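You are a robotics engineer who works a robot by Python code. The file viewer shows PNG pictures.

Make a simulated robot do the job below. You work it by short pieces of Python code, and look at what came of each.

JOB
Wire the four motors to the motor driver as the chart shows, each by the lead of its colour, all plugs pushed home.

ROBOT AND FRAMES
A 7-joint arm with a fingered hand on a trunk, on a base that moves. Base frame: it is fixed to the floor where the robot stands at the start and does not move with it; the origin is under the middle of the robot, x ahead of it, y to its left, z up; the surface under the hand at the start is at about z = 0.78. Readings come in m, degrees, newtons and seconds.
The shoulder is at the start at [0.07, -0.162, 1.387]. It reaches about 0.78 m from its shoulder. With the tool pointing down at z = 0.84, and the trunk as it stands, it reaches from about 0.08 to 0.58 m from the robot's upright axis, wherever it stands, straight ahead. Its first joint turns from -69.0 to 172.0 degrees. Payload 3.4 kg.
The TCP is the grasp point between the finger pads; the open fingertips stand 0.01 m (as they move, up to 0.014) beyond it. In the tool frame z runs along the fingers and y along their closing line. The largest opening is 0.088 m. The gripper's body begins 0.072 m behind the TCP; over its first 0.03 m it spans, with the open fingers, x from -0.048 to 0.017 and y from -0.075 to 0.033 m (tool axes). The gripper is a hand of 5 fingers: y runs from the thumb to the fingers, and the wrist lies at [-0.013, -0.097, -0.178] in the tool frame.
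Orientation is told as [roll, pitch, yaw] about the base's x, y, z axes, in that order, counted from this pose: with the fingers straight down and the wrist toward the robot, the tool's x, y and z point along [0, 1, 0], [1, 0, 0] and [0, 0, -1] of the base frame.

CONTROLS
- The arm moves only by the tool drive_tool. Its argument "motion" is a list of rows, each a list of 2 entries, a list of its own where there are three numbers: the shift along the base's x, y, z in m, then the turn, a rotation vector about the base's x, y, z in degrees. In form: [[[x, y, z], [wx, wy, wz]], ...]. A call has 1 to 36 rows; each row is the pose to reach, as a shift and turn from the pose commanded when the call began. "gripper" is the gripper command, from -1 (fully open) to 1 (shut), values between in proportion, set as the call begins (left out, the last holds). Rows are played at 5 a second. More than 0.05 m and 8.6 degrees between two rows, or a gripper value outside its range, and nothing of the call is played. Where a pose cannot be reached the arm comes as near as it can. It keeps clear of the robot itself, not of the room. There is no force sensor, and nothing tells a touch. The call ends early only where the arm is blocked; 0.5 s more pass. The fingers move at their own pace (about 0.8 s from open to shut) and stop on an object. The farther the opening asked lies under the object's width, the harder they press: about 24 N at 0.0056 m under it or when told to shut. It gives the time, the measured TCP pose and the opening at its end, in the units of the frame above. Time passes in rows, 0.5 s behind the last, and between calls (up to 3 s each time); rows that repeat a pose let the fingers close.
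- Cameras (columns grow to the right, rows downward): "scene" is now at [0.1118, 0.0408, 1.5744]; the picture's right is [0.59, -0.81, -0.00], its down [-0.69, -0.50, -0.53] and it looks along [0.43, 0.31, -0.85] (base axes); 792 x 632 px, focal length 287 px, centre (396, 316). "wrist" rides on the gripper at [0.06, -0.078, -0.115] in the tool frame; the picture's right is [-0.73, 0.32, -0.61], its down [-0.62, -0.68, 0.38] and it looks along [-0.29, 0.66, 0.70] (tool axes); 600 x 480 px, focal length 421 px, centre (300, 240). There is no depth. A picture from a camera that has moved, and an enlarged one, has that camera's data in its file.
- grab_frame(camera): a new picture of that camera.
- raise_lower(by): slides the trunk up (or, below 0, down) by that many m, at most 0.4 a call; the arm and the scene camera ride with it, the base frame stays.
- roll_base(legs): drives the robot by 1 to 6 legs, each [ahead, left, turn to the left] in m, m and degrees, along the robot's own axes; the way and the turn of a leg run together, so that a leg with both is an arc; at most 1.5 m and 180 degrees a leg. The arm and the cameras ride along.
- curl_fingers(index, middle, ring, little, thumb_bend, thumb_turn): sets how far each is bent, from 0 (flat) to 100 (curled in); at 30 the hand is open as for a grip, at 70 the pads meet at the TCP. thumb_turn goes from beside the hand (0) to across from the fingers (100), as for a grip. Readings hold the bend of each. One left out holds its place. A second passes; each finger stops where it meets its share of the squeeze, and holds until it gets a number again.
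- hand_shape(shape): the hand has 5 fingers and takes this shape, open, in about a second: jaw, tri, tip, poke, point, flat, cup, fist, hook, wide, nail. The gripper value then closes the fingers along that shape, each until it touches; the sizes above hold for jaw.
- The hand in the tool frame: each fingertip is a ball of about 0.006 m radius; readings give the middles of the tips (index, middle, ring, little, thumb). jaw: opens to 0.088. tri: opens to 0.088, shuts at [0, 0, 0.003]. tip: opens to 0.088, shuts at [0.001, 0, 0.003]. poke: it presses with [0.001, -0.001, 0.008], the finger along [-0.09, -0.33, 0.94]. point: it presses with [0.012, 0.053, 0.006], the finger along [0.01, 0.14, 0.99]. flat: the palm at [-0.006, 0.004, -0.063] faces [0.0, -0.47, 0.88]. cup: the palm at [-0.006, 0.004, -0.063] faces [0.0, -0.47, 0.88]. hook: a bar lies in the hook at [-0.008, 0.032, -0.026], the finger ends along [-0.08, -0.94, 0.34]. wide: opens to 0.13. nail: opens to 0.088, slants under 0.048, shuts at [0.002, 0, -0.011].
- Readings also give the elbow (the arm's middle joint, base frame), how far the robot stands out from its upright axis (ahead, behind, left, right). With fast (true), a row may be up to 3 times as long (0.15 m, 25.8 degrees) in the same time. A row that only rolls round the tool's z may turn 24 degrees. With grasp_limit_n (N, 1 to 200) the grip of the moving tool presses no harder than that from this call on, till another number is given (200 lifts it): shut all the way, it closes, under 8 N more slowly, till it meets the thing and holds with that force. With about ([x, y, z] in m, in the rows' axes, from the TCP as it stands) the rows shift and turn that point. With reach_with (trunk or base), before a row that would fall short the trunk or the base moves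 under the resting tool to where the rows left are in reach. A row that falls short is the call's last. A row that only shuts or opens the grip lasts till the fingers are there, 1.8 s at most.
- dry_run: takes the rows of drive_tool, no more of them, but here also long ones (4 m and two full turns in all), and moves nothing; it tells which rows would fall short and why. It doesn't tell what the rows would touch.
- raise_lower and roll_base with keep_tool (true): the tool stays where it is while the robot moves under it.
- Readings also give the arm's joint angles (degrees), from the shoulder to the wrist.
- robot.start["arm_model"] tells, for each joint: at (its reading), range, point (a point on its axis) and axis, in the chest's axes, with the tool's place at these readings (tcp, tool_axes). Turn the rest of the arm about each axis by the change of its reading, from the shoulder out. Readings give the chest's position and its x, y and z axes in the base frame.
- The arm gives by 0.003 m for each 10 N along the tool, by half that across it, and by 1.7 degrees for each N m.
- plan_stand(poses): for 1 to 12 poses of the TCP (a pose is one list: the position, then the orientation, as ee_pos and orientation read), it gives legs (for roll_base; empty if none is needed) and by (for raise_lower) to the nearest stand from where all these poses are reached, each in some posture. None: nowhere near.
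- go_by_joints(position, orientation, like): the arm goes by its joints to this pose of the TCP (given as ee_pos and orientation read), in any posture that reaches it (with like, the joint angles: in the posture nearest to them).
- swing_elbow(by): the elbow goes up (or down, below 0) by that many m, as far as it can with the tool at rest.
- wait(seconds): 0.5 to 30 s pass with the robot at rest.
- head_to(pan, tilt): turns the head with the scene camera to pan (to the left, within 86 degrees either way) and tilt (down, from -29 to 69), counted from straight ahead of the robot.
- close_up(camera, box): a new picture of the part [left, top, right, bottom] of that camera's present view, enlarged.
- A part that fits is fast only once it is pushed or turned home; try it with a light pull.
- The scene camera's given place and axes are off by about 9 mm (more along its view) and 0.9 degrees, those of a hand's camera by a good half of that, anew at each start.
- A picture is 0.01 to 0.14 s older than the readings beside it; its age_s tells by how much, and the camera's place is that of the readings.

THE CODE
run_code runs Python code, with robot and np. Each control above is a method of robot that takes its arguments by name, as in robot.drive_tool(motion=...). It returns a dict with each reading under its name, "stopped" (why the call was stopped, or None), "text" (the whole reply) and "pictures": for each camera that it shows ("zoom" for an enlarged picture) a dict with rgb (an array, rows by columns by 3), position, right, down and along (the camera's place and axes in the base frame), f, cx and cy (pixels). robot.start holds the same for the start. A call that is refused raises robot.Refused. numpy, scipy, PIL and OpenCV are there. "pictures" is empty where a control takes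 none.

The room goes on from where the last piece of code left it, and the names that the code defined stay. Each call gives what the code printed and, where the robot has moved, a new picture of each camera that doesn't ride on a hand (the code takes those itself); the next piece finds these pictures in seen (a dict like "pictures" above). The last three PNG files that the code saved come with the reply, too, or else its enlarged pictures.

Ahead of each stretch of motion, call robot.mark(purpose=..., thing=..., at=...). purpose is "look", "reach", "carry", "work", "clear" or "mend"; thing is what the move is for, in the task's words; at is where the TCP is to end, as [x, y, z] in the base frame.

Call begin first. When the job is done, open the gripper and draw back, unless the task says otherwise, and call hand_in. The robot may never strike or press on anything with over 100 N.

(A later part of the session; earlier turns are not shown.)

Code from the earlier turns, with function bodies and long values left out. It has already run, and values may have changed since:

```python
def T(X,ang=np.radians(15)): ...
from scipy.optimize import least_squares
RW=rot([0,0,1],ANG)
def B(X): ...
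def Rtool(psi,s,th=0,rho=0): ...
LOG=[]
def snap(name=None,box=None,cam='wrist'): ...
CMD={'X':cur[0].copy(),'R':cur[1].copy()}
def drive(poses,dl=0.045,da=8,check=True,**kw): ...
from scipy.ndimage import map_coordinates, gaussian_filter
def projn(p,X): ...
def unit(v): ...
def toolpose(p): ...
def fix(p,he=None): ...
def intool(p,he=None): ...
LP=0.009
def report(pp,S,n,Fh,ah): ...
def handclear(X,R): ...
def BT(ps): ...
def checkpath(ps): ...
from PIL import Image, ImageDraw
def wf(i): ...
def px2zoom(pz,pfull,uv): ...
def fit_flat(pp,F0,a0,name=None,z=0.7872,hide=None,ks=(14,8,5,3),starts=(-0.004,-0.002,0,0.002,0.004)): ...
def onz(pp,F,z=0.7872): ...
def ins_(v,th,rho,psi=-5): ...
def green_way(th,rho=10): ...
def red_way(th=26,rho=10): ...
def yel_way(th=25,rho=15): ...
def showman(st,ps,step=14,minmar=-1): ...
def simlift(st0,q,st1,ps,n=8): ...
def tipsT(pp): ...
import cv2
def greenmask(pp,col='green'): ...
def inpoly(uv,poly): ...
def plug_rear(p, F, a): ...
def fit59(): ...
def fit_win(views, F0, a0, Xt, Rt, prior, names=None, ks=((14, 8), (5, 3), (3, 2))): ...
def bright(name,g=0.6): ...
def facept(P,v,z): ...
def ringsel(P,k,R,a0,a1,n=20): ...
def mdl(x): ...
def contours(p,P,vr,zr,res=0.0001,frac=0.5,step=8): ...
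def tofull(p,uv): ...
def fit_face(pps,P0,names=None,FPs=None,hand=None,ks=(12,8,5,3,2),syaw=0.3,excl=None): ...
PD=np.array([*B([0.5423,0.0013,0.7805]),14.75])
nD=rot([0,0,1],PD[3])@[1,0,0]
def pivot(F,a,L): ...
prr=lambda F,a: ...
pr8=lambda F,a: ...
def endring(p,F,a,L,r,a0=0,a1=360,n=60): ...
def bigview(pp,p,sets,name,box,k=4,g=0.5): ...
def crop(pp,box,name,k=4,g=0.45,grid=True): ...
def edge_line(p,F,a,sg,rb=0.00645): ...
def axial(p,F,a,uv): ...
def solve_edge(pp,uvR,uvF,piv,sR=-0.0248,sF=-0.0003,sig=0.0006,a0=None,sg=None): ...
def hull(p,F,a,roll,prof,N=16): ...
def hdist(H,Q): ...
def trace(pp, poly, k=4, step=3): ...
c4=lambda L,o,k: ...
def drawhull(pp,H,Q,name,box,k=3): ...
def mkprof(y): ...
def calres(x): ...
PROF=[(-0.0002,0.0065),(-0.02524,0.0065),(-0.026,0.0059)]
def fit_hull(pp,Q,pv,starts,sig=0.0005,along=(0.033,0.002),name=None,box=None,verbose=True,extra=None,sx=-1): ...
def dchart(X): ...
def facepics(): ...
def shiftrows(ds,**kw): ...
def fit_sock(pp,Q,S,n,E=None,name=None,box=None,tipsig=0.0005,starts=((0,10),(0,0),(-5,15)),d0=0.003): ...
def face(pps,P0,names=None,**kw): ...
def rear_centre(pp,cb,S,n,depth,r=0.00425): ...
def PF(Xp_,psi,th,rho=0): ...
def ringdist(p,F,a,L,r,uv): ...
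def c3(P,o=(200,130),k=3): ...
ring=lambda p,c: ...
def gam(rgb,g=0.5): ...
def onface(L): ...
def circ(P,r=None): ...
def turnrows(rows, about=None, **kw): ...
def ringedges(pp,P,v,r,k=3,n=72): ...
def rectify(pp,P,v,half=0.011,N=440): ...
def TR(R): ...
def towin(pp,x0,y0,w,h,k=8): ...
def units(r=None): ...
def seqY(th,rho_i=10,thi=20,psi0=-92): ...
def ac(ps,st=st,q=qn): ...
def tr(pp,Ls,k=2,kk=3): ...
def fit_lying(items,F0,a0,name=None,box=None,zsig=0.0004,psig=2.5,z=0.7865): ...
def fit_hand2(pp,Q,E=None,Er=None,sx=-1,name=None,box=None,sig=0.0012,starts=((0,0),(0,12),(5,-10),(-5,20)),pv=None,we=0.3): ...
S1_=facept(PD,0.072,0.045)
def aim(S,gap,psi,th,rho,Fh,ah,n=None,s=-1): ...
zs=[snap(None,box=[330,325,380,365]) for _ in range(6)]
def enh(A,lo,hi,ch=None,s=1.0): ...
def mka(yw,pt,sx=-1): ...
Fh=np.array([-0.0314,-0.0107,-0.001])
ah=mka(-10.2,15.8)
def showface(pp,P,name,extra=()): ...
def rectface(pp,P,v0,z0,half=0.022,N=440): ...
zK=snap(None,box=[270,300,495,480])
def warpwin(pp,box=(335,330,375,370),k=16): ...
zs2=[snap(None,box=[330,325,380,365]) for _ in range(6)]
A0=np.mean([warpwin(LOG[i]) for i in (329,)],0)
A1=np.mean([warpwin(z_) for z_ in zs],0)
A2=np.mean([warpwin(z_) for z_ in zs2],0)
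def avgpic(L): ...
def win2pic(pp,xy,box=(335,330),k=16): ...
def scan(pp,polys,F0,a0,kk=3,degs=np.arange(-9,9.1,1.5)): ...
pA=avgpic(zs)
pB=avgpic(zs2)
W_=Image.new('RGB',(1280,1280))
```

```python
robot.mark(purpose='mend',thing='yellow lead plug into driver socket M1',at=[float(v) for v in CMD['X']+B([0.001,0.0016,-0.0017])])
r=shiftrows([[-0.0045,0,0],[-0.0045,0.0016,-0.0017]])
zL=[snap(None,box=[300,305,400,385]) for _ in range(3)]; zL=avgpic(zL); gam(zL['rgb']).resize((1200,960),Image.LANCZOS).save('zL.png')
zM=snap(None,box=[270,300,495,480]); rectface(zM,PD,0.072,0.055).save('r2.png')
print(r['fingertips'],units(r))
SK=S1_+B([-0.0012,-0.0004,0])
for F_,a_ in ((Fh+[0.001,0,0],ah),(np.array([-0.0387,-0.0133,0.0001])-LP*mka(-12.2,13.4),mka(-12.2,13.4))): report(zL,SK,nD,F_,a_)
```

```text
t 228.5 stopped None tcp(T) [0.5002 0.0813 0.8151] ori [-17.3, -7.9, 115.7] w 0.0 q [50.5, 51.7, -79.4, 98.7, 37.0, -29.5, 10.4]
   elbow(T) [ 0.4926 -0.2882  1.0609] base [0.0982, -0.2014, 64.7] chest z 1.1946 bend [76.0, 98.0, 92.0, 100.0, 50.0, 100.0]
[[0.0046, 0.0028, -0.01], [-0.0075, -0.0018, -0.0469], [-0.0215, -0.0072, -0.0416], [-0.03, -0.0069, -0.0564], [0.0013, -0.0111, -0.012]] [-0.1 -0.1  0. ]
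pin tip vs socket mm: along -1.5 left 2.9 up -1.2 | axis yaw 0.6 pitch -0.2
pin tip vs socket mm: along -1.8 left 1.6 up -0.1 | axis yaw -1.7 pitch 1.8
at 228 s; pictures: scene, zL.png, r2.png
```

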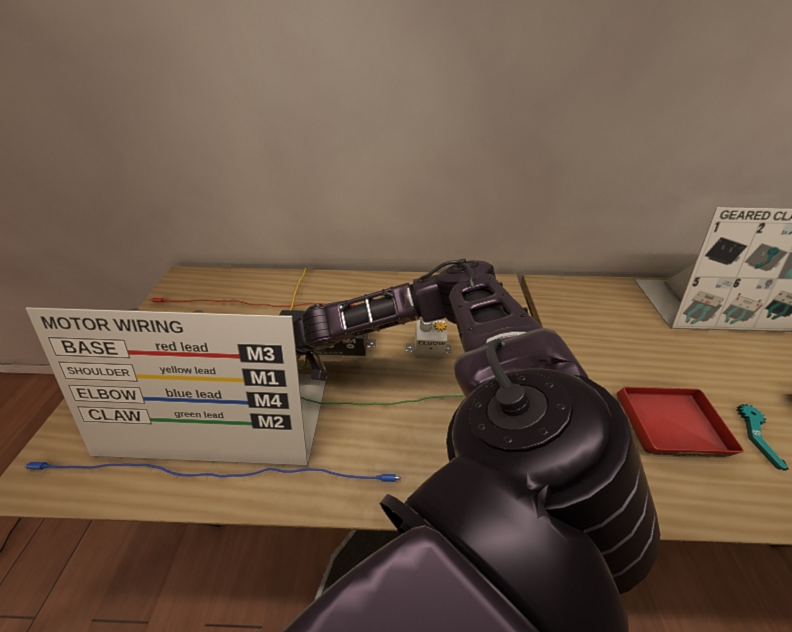

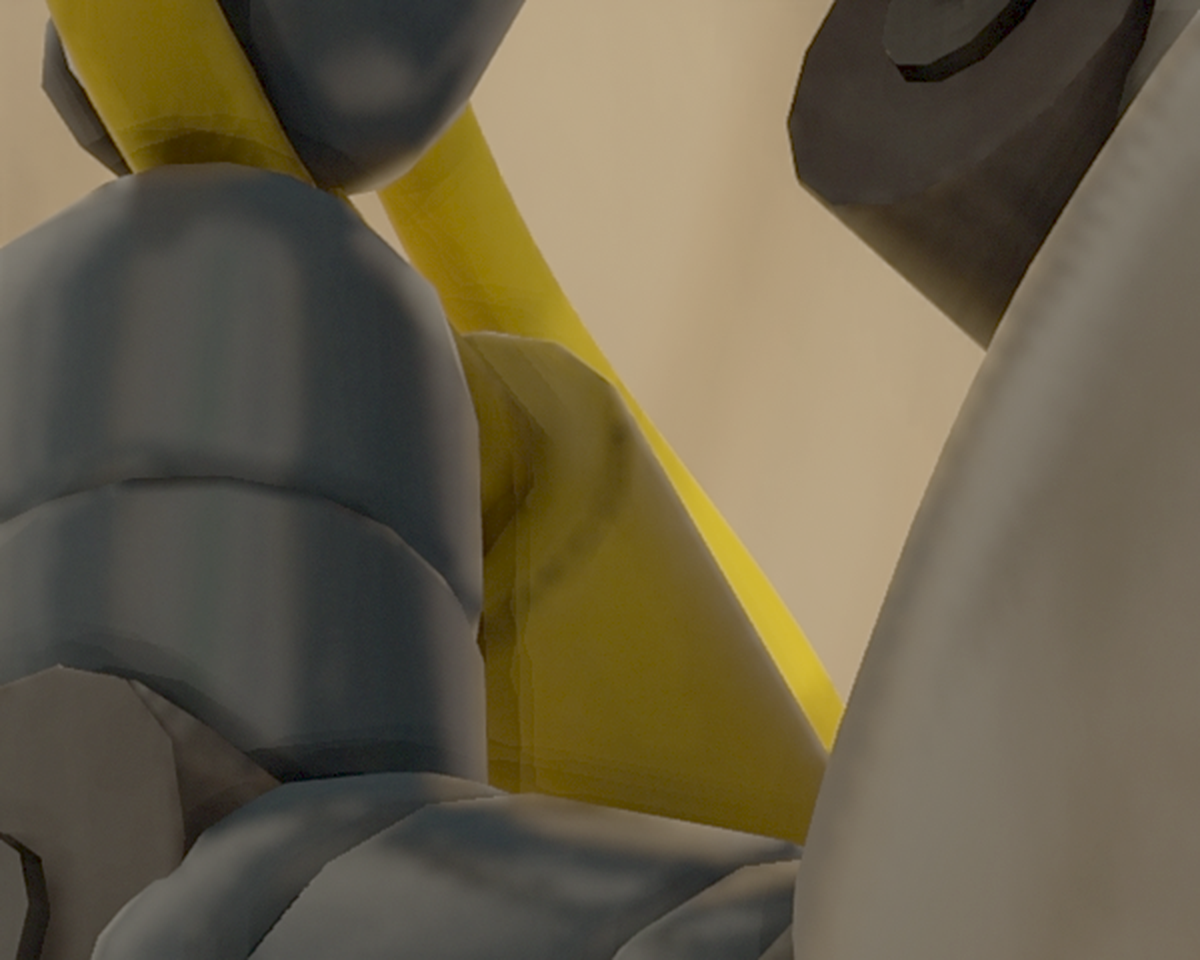

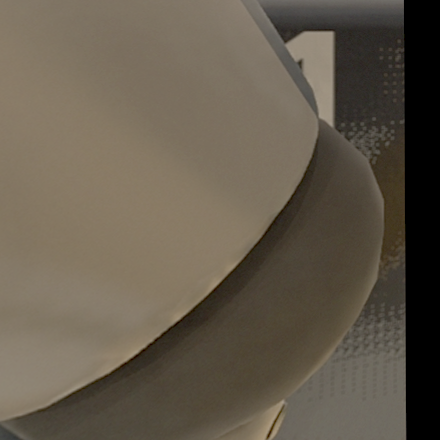

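```python
robot.mark(purpose='work',thing='yellow lead plug into driver socket M1',at=[float(v) for v in CMD['X']+B([0.016,0,0])])
r=shiftrows([[0.001,-0.0007,0],[0.0025,-0.0007,0],[0.004,-0.0007,0]])
zN=snap(None,box=[300,305,400,385]); gam(zN['rgb']).resize((1200,960),Image.LANCZOS).save('zN.png')
zO=snap(None,box=[270,300,495,480]); rectface(zO,PD,0.072,0.055).save('r2.png')
print(r['fingertips'],units(r)); report(zN,SK,nD,Fh,ah)
```

```text
t 229.5 stopped None tcp(T) [0.5016 0.0806 0.8154] ori [-17.3, -7.9, 115.8] w 0.0 q [50.8, 52.0, -79.8, 98.2, 37.7, -28.8, 9.7]
   elbow(T) [ 0.4924 -0.29    1.0637] base [0.0981, -0.2015, 64.7] chest z 1.195 bend [76.0, 98.0, 91.0, 100.0, 50.0, 100.0]
[[0.0034, 0.0029, -0.0108], [-0.0075, -0.0018, -0.0469], [-0.0203, -0.0081, -0.0403], [-0.03, -0.0069, -0.0564], [0.0013, -0.0111, -0.012]] [-1.3 -0.3  0.1]
pin tip vs socket mm: along 0.8 left 2.4 up -1.3 | axis yaw 0.7 pitch -0.2
at 230 s; pictures: scene, zN.png, r2.png
```

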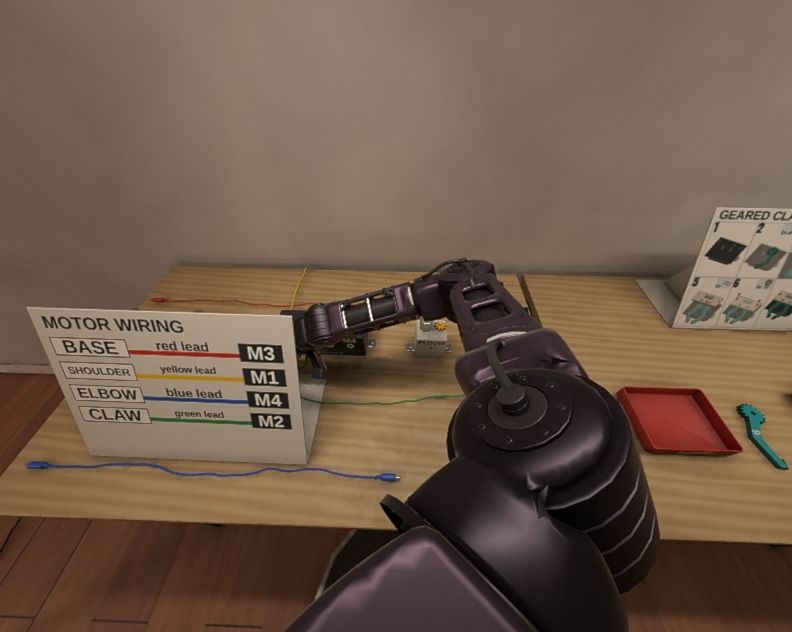

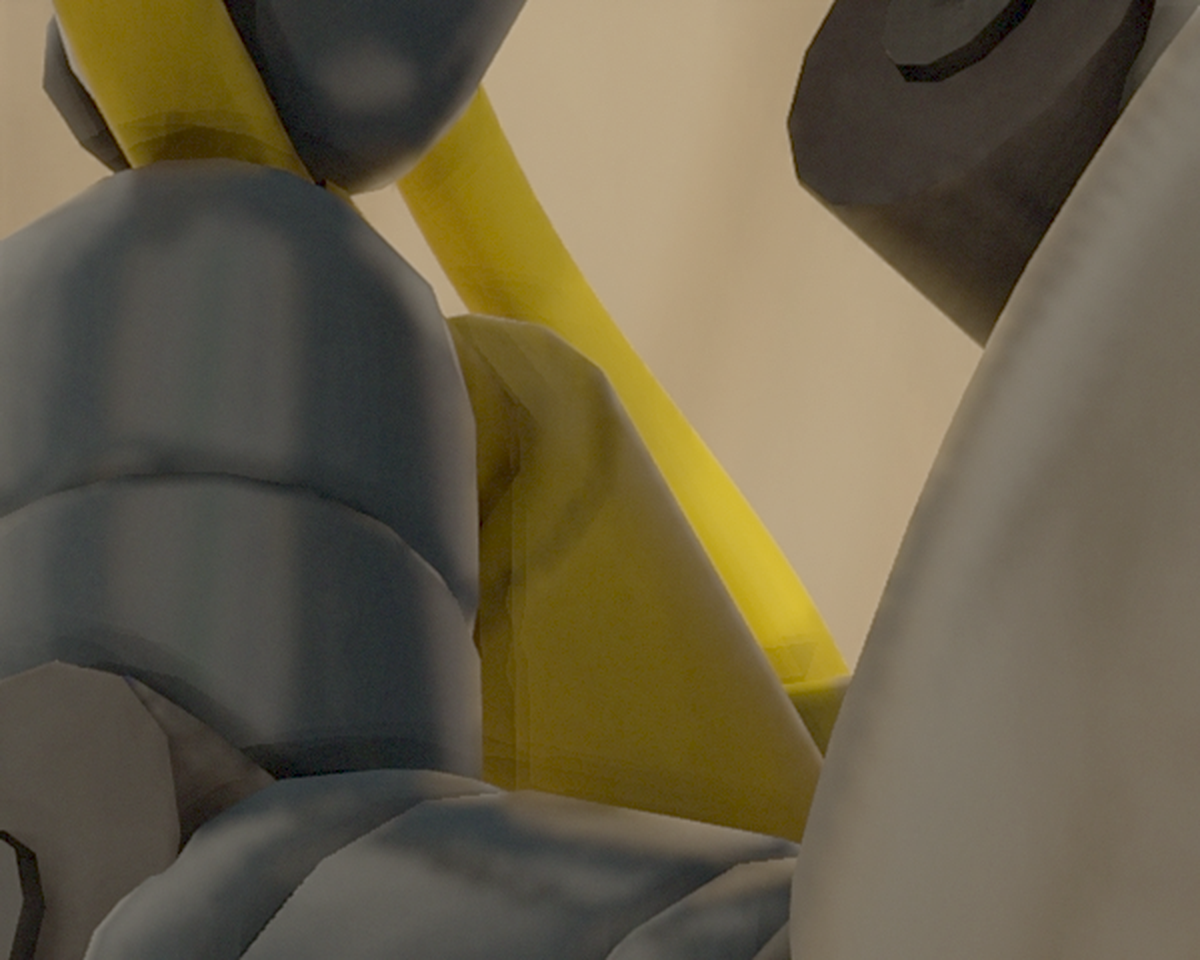

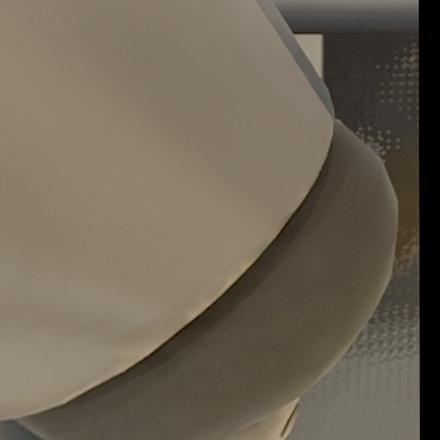

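```python
zs3=[snap(None,box=[330,325,380,365]) for _ in range(8)]
W_=Image.new('RGB',(1280,1280))
BX=[(336,330,362,356),(333,326,359,352)]
for k,(L,box,gain) in enumerate((([LOG[329]],BX[0],1.0),(zs3,BX[1],1.7))):
    A_=np.mean([warpwin(z_,box,k=24) for z_ in L],0)
    W_.paste(gam(np.clip(A_*gain,0,255).astype(np.uint8),0.8),(0,k*640))
    G=gaussian_filter(A_[...,0]+A_[...,1],2.0); gy,gx=np.gradient(np.log(G+5)); M_=np.hypot(gx,gy)
    W_.paste(Image.fromarray(np.clip(np.sqrt(M_/0.02)*255,0,255).astype(np.uint8)).convert('RGB'),(640,k*640))
W_.save('e1.png')
```

```text
at 230 s; pictures: e1.png
```

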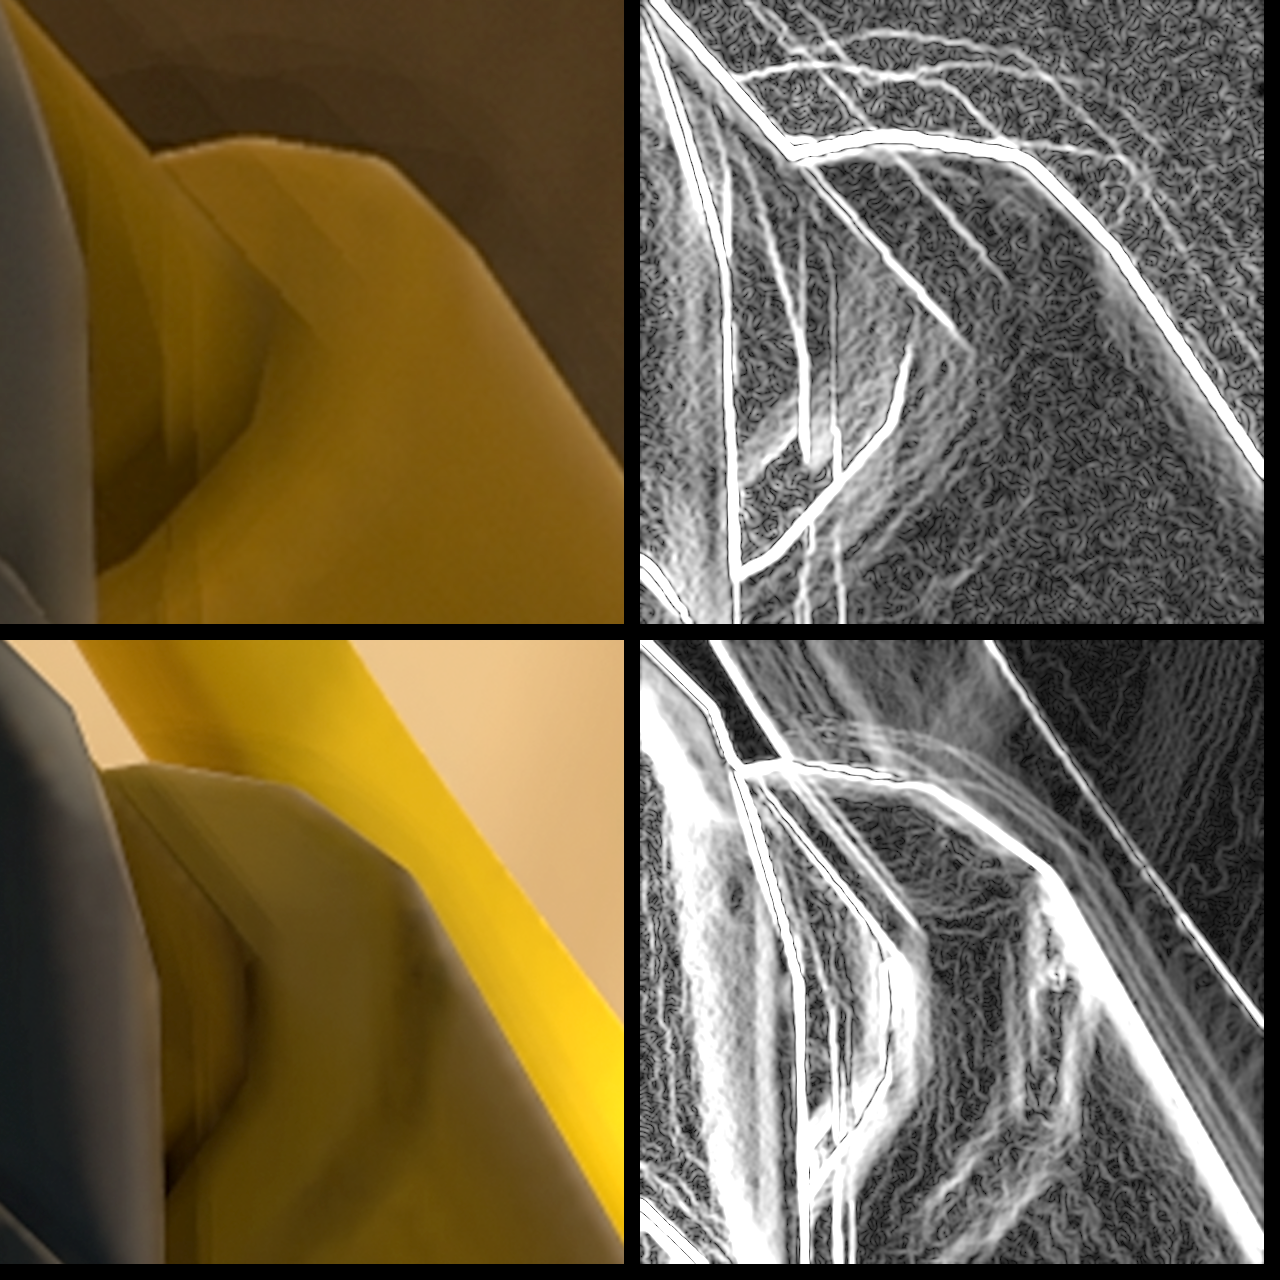

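```python
def dens(L,step=15):
    L=np.array(L,float); return np.vstack([a_+(b_-a_)*np.linspace(0,1,max(2,int(np.linalg.norm(b_-a_)/step)),endpoint=False)[:,None] for a_,b_ in zip(L[:-1],L[1:])]+[L[-1:]])
def polyd(P_,Q):
    A_=P_; B_=np.roll(P_,-1,0); d=B_-A_; t=np.clip(((Q[:,None]-A_)*d).sum(-1)/(d*d).sum(-1),0,1); v=Q[:,None]-(A_+t[...,None]*d); n_=np.linalg.norm(v,axis=-1); i=n_.argmin(1); k=np.arange(len(Q))
    return n_[k,i]*np.sign(np.cross(d[i],v[k,i]))
def winp(pp,X,box,k=24): return (tofull(pp,projn(intool(pp),X)+0.5)-box[:2])*k
def ringpoly(F,a,L,r_,roll,N):
    b1=unit(np.cross(a,[0.1,0.2,1])); b2=np.cross(a,b1); t=roll+np.arange(N)*2*np.pi/N; return F-L*a+r_*(np.cos(t)[:,None]*b1+np.sin(t)[:,None]*b2)
DT=dict(pp=LOG[329],box=np.array(BX[0]),out=dens([(160,154),(245,138),(380,158),(475,250),(624,475),(824,777)][:5]),root=dens([(272,340),(250,425),(130,557),(100,573)]),F=np.array([-0.0323,-0.0123,-0.0047]),a=np.array([-0.9644,-0.2095,0.1616]))
DN=dict(pp=zs3[0],box=np.array(BX[1]),out=dens([(105,130),(150,123),(290,147),(405,228),(624,610)]),root=dens([(245,320),(250,370),(245,437),(205,495),(168,545)]),F=Fh+[0.001,0,0],a=ah)
def scan2(D_,Nb,rb=None,degs=np.arange(-9,9.1,3),N=16):
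    pp=D_['pp']; p=intool(pp); a0=D_['a']; rear0=D_['F']-0.026*a0; v_=unit(rear0-np.array(p['position'])); e1=unit(v_-(v_@a0)*a0); e2=np.cross(a0,e1)
    for dg in degs:
        best=None
        def mk(x):
            a=unit(a0+np.tan(np.radians(dg))*e1+x[0]*e2); r_=rear0+x[1]*e2+x[2]*np.cross(e2,v_); return r_+0.026*a,a
        def res(x):
            F,a=mk(x); uv=winp(pp,np.vstack([ringpoly(F,a,-s_,r_,x[3],N) for s_,r_ in PROF]),D_['box']); H=uv[cv2.convexHull(uv.astype(np.float32),returnPoints=False)[:,0]]
            return np.r_[polyd(H,D_['out']),polyd(winp(pp,ringpoly(F,a,0.026,rb or x[5],x[4],Nb),D_['box']),D_['root'])*0.5,(x[5]-0.0037)*10]/2
        for r1 in np.arange(3)*2*np.pi/N/3:
          for r2 in np.arange(3)*2*np.pi/Nb/3:
            s=least_squares(res,[0,0,0,r1,r2,0.0037],x_scale=[0.02,1e-3,1e-3,0.05,0.05,1e-3])
            if best is None or s.cost<best.cost: best=s
        F,a=mk(best.x); print('%5.1f cost %.1f'%(dg,best.cost),'yaw/pitch',np.degrees(np.arcsin(a[1:])).round(1),'roll %.1f %.1f rb %.2f'%(np.degrees(best.x[3])%(360/N),np.degrees(best.x[4])%(360/Nb),best.x[5]*1e3),'tip',((F+LP*a)*1000).round(1))
for Nb in (10,12):
    print('Nb',Nb); scan2(DT,Nb,degs=[-6,-3,0,3]); print(' now'); scan2(DN,Nb,degs=[-6,-3,0,3,6,9])
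```

```text
Nb 10
 -6.0 cost 102.8 yaw/pitch [-15.    3.7] roll 18.2 22.1 rb 5.23 tip [-40.7 -15.7  -6.6]
 -3.0 cost 32.8 yaw/pitch [-13.5   6.4] roll 17.8 13.5 rb 4.52 tip [-40.9 -14.9  -5. ]
  0.0 cost 22.7 yaw/pitch [-12.    9.2] roll 16.8 9.6 rb 4.00 tip [-41.  -14.   -3.4]
  3.0 cost 77.7 yaw/pitch [-10.4  11.9] roll 15.6 14.6 rb 3.59 tip [-40.9 -13.1  -1.8]
 now
 -6.0 cost 347.2 yaw/pitch [-14.   10.9] roll 14.3 25.3 rb 5.59 tip [-38.5 -14.3  -1.2]
 -3.0 cost 200.6 yaw/pitch [-12.   13.2] roll 13.5 16.6 rb 5.04 tip [-38.6 -13.2   0.1]
  0.0 cost 88.8 yaw/pitch [-9.9 15.5] roll 12.3 1.9 rb 4.60 tip [-38.6 -12.    1.5]
  3.0 cost 26.9 yaw/pitch [-7.7 17.7] roll 10.9 3.8 rb 4.30 tip [-38.6 -10.7   2.7]
  6.0 cost 26.4 yaw/pitch [-5.5 19.7] roll 10.4 3.4 rb 4.04 tip [-38.5  -9.4   3.8]
  9.0 cost 80.5 yaw/pitch [-3.2 21.8] roll 9.7 3.7 rb 3.80 tip [-38.3  -8.2   4.9]
Nb 12
 -6.0 cost 97.9 yaw/pitch [-15.    3.7] roll 18.1 0.9 rb 5.16 tip [-40.7 -15.8  -6.6]
 -3.0 cost 32.7 yaw/pitch [-13.5   6.4] roll 17.8 26.7 rb 4.48 tip [-40.9 -14.9  -5. ]
  0.0 cost 24.0 yaw/pitch [-11.9   9.2] roll 16.8 22.9 rb 3.96 tip [-41.  -14.   -3.4]
  3.0 cost 74.7 yaw/pitch [-10.4  11.9] roll 15.6 20.1 rb 3.56 tip [-40.9 -13.1  -1.8]
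 now
 -6.0 cost 376.3 yaw/pitch [-14.   10.9] roll 14.2 2.2 rb 5.53 tip [-38.5 -14.3  -1.2]
 -3.0 cost 205.7 yaw/pitch [-12.   13.3] roll 13.3 15.2 rb 4.94 tip [-38.6 -13.2   0.2]
  0.0 cost 81.7 yaw/pitch [-9.9 15.5] roll 12.3 13.0 rb 4.55 tip [-38.6 -12.    1.5]
  3.0 cost 27.9 yaw/pitch [-7.7 17.7] roll 10.9 12.9 rb 4.23 tip [-38.6 -10.7   2.7]
  6.0 cost 27.3 yaw/pitch [-5.5 19.7] roll 10.4 15.3 rb 3.99 tip [-38.5  -9.4   3.8]
  9.0 cost 87.0 yaw/pitch [-3.2 21.8] roll 9.8 14.1 rb 3.76 tip [-38.3  -8.1   4.9]
at 230 s; pictures: none, as the robot has not moved
```

```python
Rr_=0.00415
ah=mka(-6.6,18.7); Fh=np.array([-0.0385,-0.0100,0.0033])-LP*ah
def sock_from_label(pp,px,uplane):
    # px: rectified position of the "1"'s top right corner
    c=np.array(px)+[-116,290.5]; X=facept(PD,0.072+(220-c[0])*1e-4,0.055+(220-c[1])*1e-4); C=np.array(fix(pp)['position'])
    t=(uplane-T(C)[0])/(T(X)[0]-T(C)[0]); return C+t*(X-C)
Xt,Rt=toolpose(zO); tipw_=Xt+Rt@(Fh+LP*ah); print('tip',T(tipw_))
S_now=sock_from_label(zO,(323,34),T(tipw_)[0]); print('socket',T(S_now)); report(zO,S_now,nD,Fh,ah)
Xt,Rt=toolpose(zK); tipw_=Xt+Rt@(Fh+LP*ah); print('try 1 tip',T(tipw_)); S_=sock_from_label(zK,(332,37),T(tipw_)[0]); print(T(S_)); report(zK,S_,nD,Fh,ah)
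print(T(CMD['X']))
```

```text
tip [0.5409 0.0777 0.8223]
socket [0.5409 0.0732 0.826 ]
pin tip vs socket mm: along -0.0 left 4.5 up -3.7 | axis yaw 4.7 pitch -2.4
try 1 tip [0.5411 0.0759 0.8246]
[0.5411 0.0724 0.8257]
pin tip vs socket mm: along -0.0 left 3.5 up -1.1 | axis yaw 4.7 pitch -2.4
[0.503  0.0799 0.8147]
at 230 s; pictures: none, as the robot has not moved
```

```python
Fh_u=Fh+0.0007*ah
for psi,th,rho in ((6,20,8),(6.5,21,11),(6.5,22,12)):
    Xg,Rg=aim(S_now,0.002,psi,th,rho,Fh_u,ah); aw=T(Rg@ah); print(T(Xg),np.degrees(np.arctan2(aw[1],aw[0])).round(1),np.degrees(np.arcsin(aw[2])).round(1),handclear(T(Xg),RW.T@Rg))
Xg,Rg=aim(S_now,0.002,6.5,21,11,Fh_u,ah)
Xt,Rt=toolpose(zO); off=CMD['X']-Xt-B([0.0026,0,0]); dR=CMD['R']@Rt.T; print(T(off))
robot.mark(purpose='mend',thing='yellow lead plug into driver socket M1',at=[float(v) for v in Xg])
r=drive([(CMD['X']+B([-0.0045,0,0]),CMD['R']),(Xg+off,dR@Rg)],dl=0.005,da=4)
zP=avgpic([snap(None,box=[300,305,400,385]) for _ in range(3)]); gam(zP['rgb']).resize((1200,960),Image.LANCZOS).save('zP.png')
zQ=snap(None,box=[270,300,495,480]); rectface(zQ,PD,0.072,0.055).save('r2.png'); showface(zQ,PD,'f0.png')
print(r['fingertips'],units(r)); report(zQ,S_now,nD,Fh_u,ah)
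```

```text
[0.4999 0.0806 0.8174] -0.7 0.2 {'cam': 27, 'bar': 53, 'little': 19, 'palm': 14, 'fing': 23}
[0.5    0.0808 0.8174] -0.4 0.9 {'cam': 31, 'bar': 56, 'little': 20, 'palm': 12, 'fing': 22}
[0.5002 0.0811 0.8169] -0.6 1.7 {'cam': 32, 'bar': 56, 'little': 20, 'palm': 11, 'fing': 22}
[-0.0013 -0.0016 -0.0008]
t 231.0 stopped None tcp(T) [0.4997 0.0802 0.8168] ori [-21.1, -11.0, 111.5] w 0.0 q [41.6, 51.2, -70.9, 102.4, 20.6, -33.3, 20.8]
   elbow(T) [ 0.478  -0.3045  1.0406] base [0.0982, -0.2015, 64.7] chest z 1.1945 bend [76.0, 98.0, 91.0, 100.0, 50.0, 100.0]
[[0.0039, 0.0031, -0.0105], [-0.0075, -0.0018, -0.0469], [-0.0203, -0.0081, -0.0403], [-0.03, -0.0069, -0.0564], [0.0013, -0.0111, -0.012]] [-0.1 -0.2  0. ]
pin tip vs socket mm: along -2.1 left 0.1 up -0.3 | axis yaw -0.2 pitch 0.9
at 231 s; pictures: scene, zP.png, r2.png, f0.png
```

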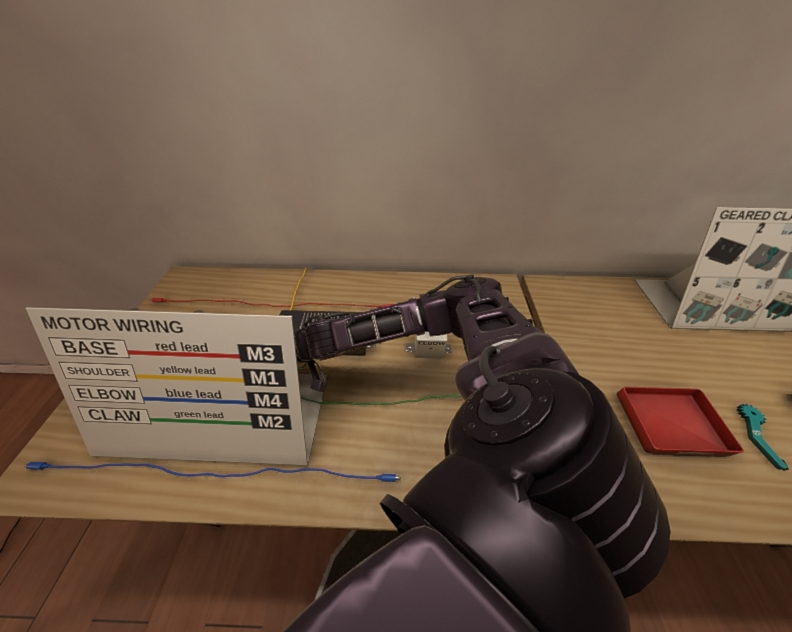

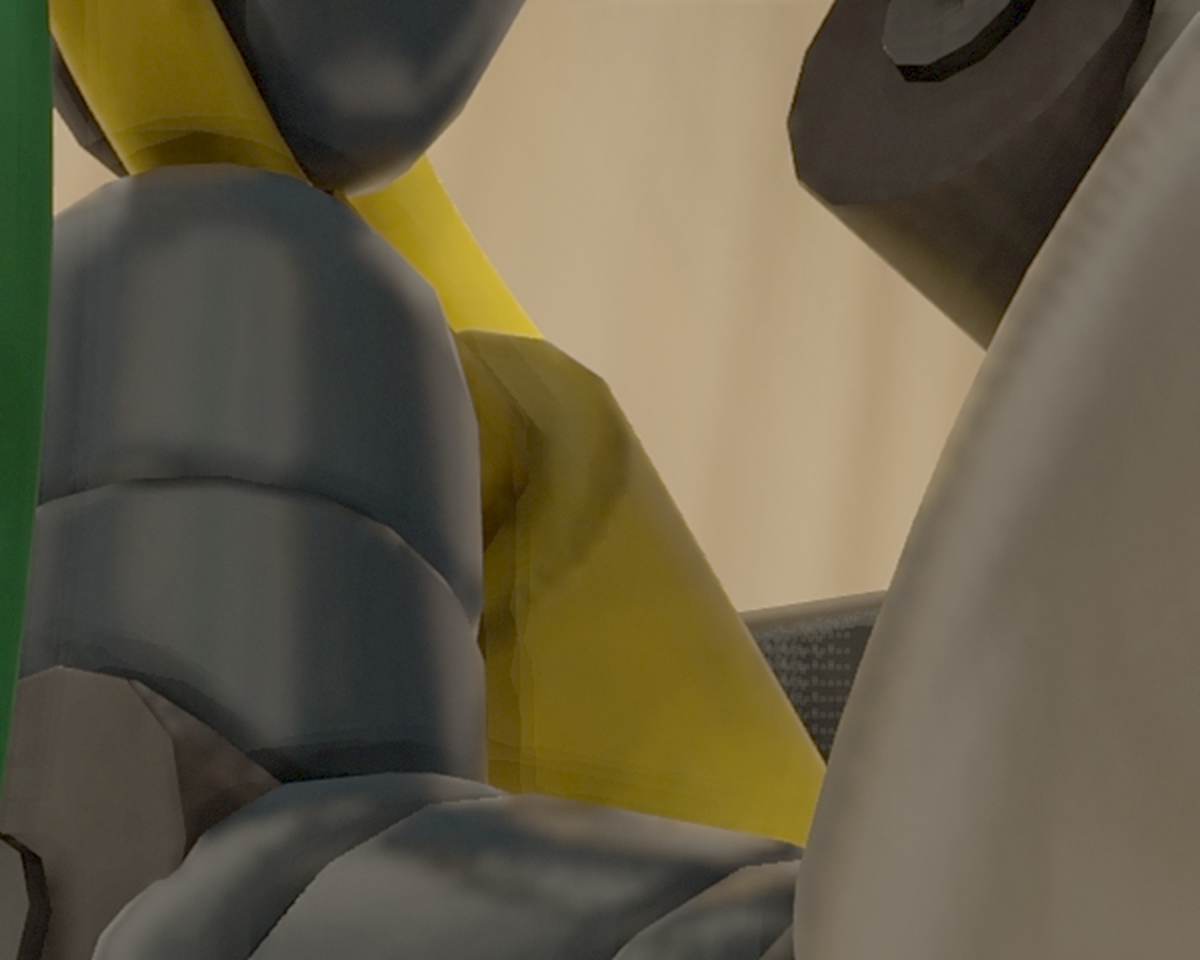

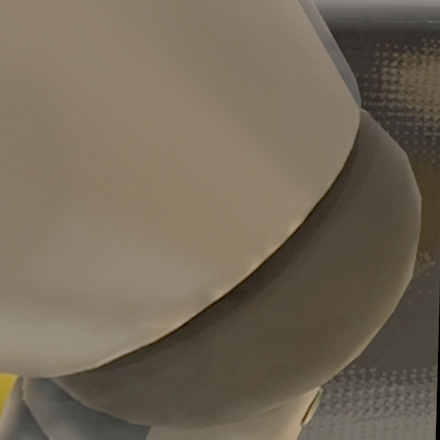

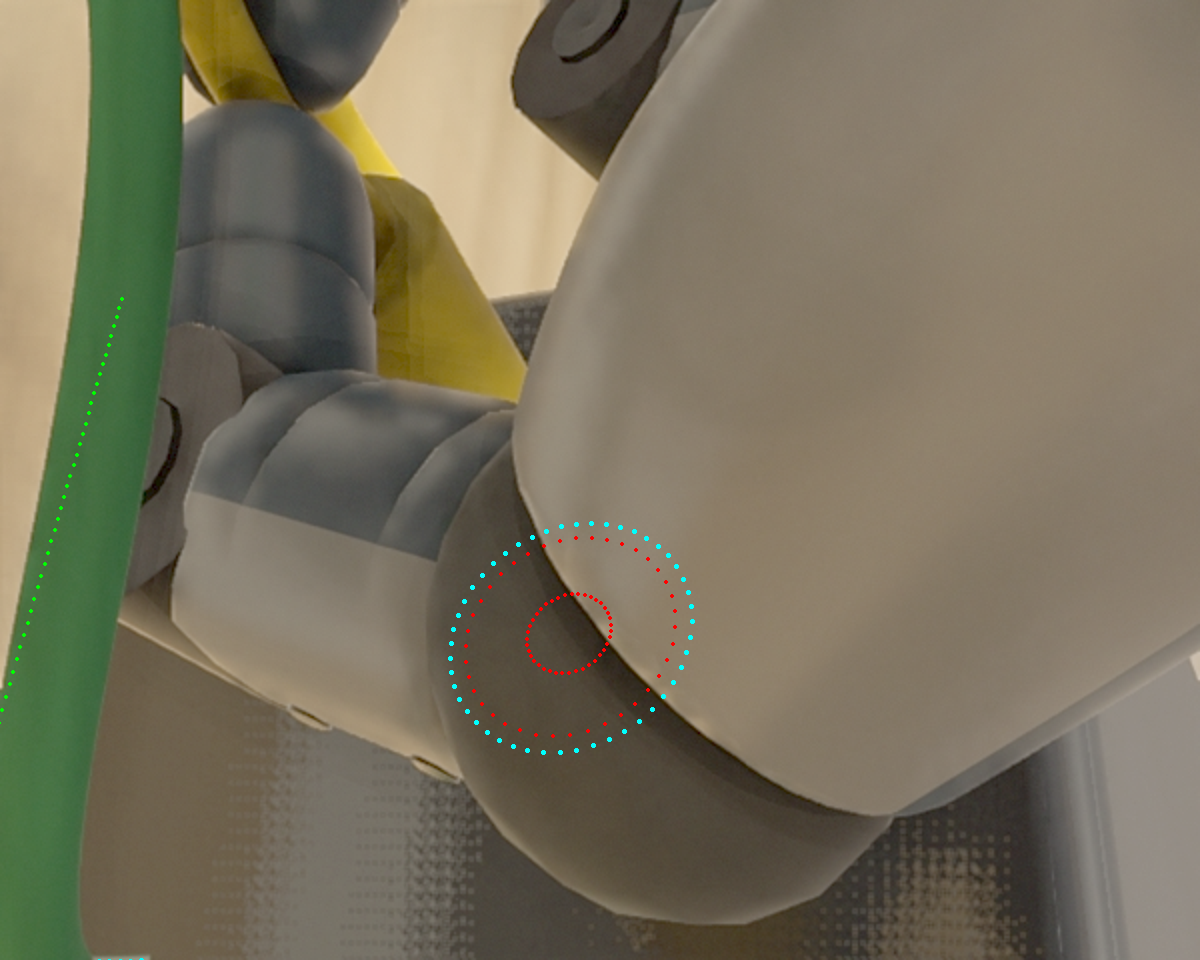

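```python
robot.mark(purpose='work',thing='yellow lead plug into driver socket M1',at=[float(v) for v in CMD['X']+B([0.017,0,0])])
r=shiftrows([[0.002,0,0.0002],[0.004,0,0.0002],[0.006,0,0.0002]])
zR=snap(None,box=[300,305,400,385]); gam(zR['rgb']).resize((1200,960),Image.LANCZOS).save('zR.png')
print(r['fingertips'],units(r)); report(zR,S_now,nD,Fh,ah)
```

```text
t 231.9 stopped None tcp(T) [0.5043 0.079  0.8175] ori [-21.2, -11.0, 111.7] w 0.0 q [42.3, 51.5, -71.3, 101.5, 21.7, -32.4, 20.1]
   elbow(T) [ 0.4774 -0.3027  1.0419] base [0.0981, -0.2015, 64.7] chest z 1.1944 bend [76.0, 98.0, 91.0, 100.0, 50.0, 100.0]
[[0.0038, 0.0027, -0.0112], [-0.0075, -0.0018, -0.0469], [-0.0203, -0.0081, -0.0403], [-0.03, -0.0069, -0.0564], [0.0013, -0.0111, -0.012]] [-1.1 -0.2  0.1]
pin tip vs socket mm: along 1.9 left -1.2 up 0.5 | axis yaw -0.1 pitch 1.0
at 232 s; pictures: scene, zR.png
```

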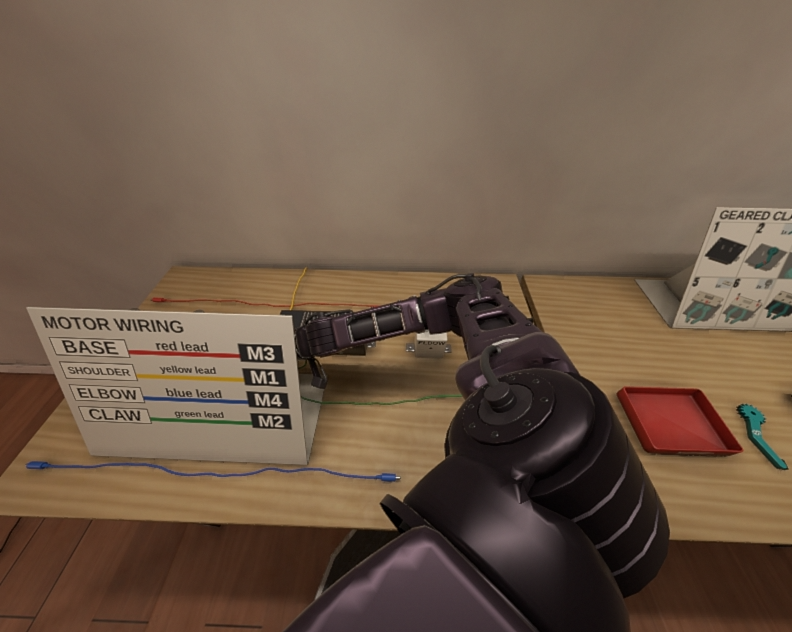

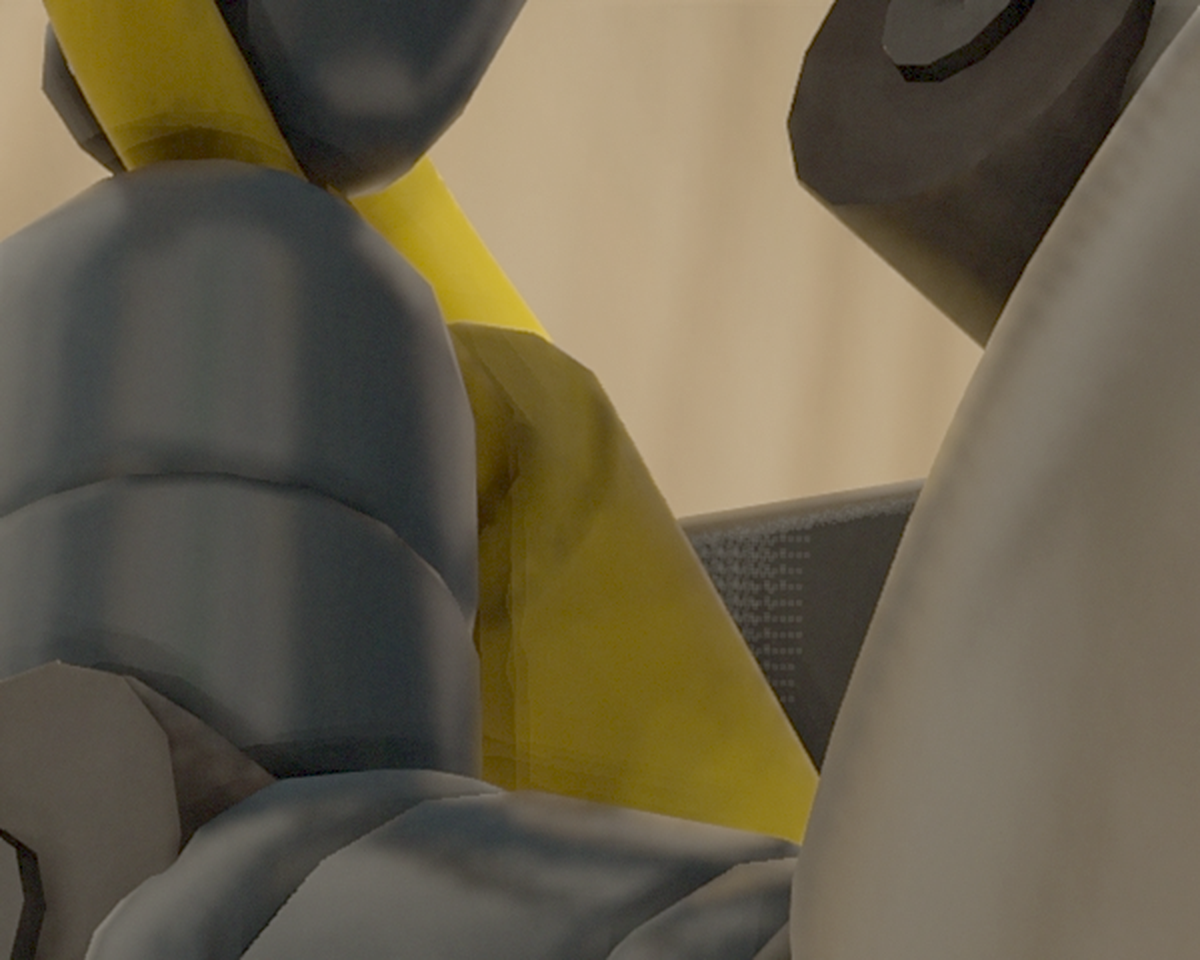

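```python
piv=Fh-0.0355*ah; print(piv)
Xt,Rt=toolpose(zR); print('pivot now',T(Xt+Rt@piv),'S',T(S_now))
for psi,th,rho in ((6.5,21,11),(9,25,11),(10,26,13),(12,26,10),(10,28,14)):
  for du in (0.0095,0.016):
    R=Rtool(psi,-1,th,rho); X=T(S_now)+[-0.0355-0.009+0.0027+du,0,0]-R@piv
    print(psi,th,rho,du,X.round(4),handclear(X,R),'thumb ahead of index %.1f, tips above axis %.1f'%(1e3*(R@(zR['tips'][4]-zR['tips'][0]))[0],1e3*(R@(0.5*(zR['tips'][4]+zR['tips'][0])-piv))[2]))
```

```text
[ 0.0033 -0.0049 -0.011 ]
pivot now [0.4983 0.0723 0.8257] S [0.5409 0.0732 0.826 ]
6.5 21 11 0.0095 [0.5149 0.0805 0.8181] {'cam': 44, 'bar': 69, 'little': 6, 'palm': 23, 'fing': 25} thumb ahead of index 3.6, tips above axis 1.0
6.5 21 11 0.016 [0.5214 0.0805 0.8181] {'cam': 50, 'bar': 75, 'little': 0, 'palm': 24, 'fing': 18} thumb ahead of index 3.6, tips above axis 1.0
9 25 11 0.0095 [0.5152 0.0807 0.8186] {'cam': 46, 'bar': 70, 'little': 9, 'palm': 19, 'fing': 24} thumb ahead of index 4.1, tips above axis 1.0
9 25 11 0.016 [0.5217 0.0807 0.8186] {'cam': 52, 'bar': 76, 'little': 4, 'palm': 25, 'fing': 17} thumb ahead of index 4.1, tips above axis 1.0
10 26 13 0.0095 [0.5152 0.0811 0.8189] {'cam': 50, 'bar': 73, 'little': 10, 'palm': 18, 'fing': 24} thumb ahead of index 4.3, tips above axis 1.0
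10 26 13 0.016 [0.5217 0.0811 0.8189] {'cam': 56, 'bar': 79, 'little': 5, 'palm': 23, 'fing': 17} thumb ahead of index 4.3, tips above axis 1.0
12 26 10 0.0095 [0.515  0.0809 0.8186] {'cam': 51, 'bar': 74, 'little': 10, 'palm': 17, 'fing': 22} thumb ahead of index 4.7, tips above axis 1.0
12 26 10 0.016 [0.5215 0.0809 0.8186] {'cam': 56, 'bar': 80, 'little': 5, 'palm': 23, 'fing': 16} thumb ahead of index 4.7, tips above axis 1.0
10 28 14 0.0095 [0.5154 0.0812 0.8193] {'cam': 50, 'bar': 73, 'little': 11, 'palm': 16, 'fing': 24} thumb ahead of index 4.2, tips above axis 1.1
10 28 14 0.016 [0.5219 0.0812 0.8193] {'cam': 55, 'bar': 78, 'little': 6, 'palm': 22, 'fing': 17} thumb ahead of index 4.2, tips above axis 1.1
at 232 s; pictures: none, as the robot has not moved
```

```python
def pose_about(pic,psi,th,rho,pt,dT):
    # new commanded pose: orientation (psi,th,rho), tool point pt shifted by dT (table) from where it is commanded now
    Xt,Rt=toolpose(pic); dR=CMD['R']@Rt.T; Rn=dR@RW@Rtool(psi,-1,th,rho)
    return CMD['X']+CMD['R']@pt+B(dT)-Rn@pt,Rn
ps=[pose_about(zR,6.5-0.5*s_,21+5*s_,11+s_,piv,[0.009*s_,0.0009*min(1,2*s_),0.0003]) for s_ in (0.25,0.5,0.75,1)]
checkpath(ps)
r=drive(ps,dl=0.049,da=8.5)
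zS=avgpic([snap(None,box=[290,285,390,365]) for _ in range(3)]); gam(zS['rgb']).resize((1200,960),Image.LANCZOS).save('zS.png')
zT=snap(None,box=[240,250,528,480]); showface(zT,PD,'f0.png')
print(r['fingertips'],units(r)); Xt,Rt=toolpose(zS); print('pivot',T(Xt+Rt@piv),'cmd',T(CMD['X']))
```

```text
4 rows; end q [ 38.  51. -68. 101.  13. -33.  23.] margin 43 armclear 0.032 err 0.0000 {'cam': 36, 'bar': 61, 'little': 10, 'palm': 15, 'fing': 27}
t 233.1 stopped None tcp(T) [0.5109 0.0799 0.8187] ori [-25.8, -12.1, 110.9] w 0.0 q [38.6, 50.6, -67.6, 102.0, 13.0, -34.1, 22.9]
   elbow(T) [ 0.4717 -0.3066  1.0328] base [0.098, -0.2015, 64.7] chest z 1.1941 bend [76.0, 98.0, 90.0, 100.0, 50.0, 100.0]
[[0.0038, 0.0027, -0.0112], [-0.0075, -0.0018, -0.0469], [-0.0207, -0.0081, -0.039], [-0.0296, -0.0071, -0.057], [0.0038, -0.0111, -0.0117]] [-2.4 -0.2  0.2]
pivot [0.505  0.0733 0.8263] cmd [0.5145 0.0801 0.8178]
at 233 s; pictures: scene, zS.png, f0.png
```

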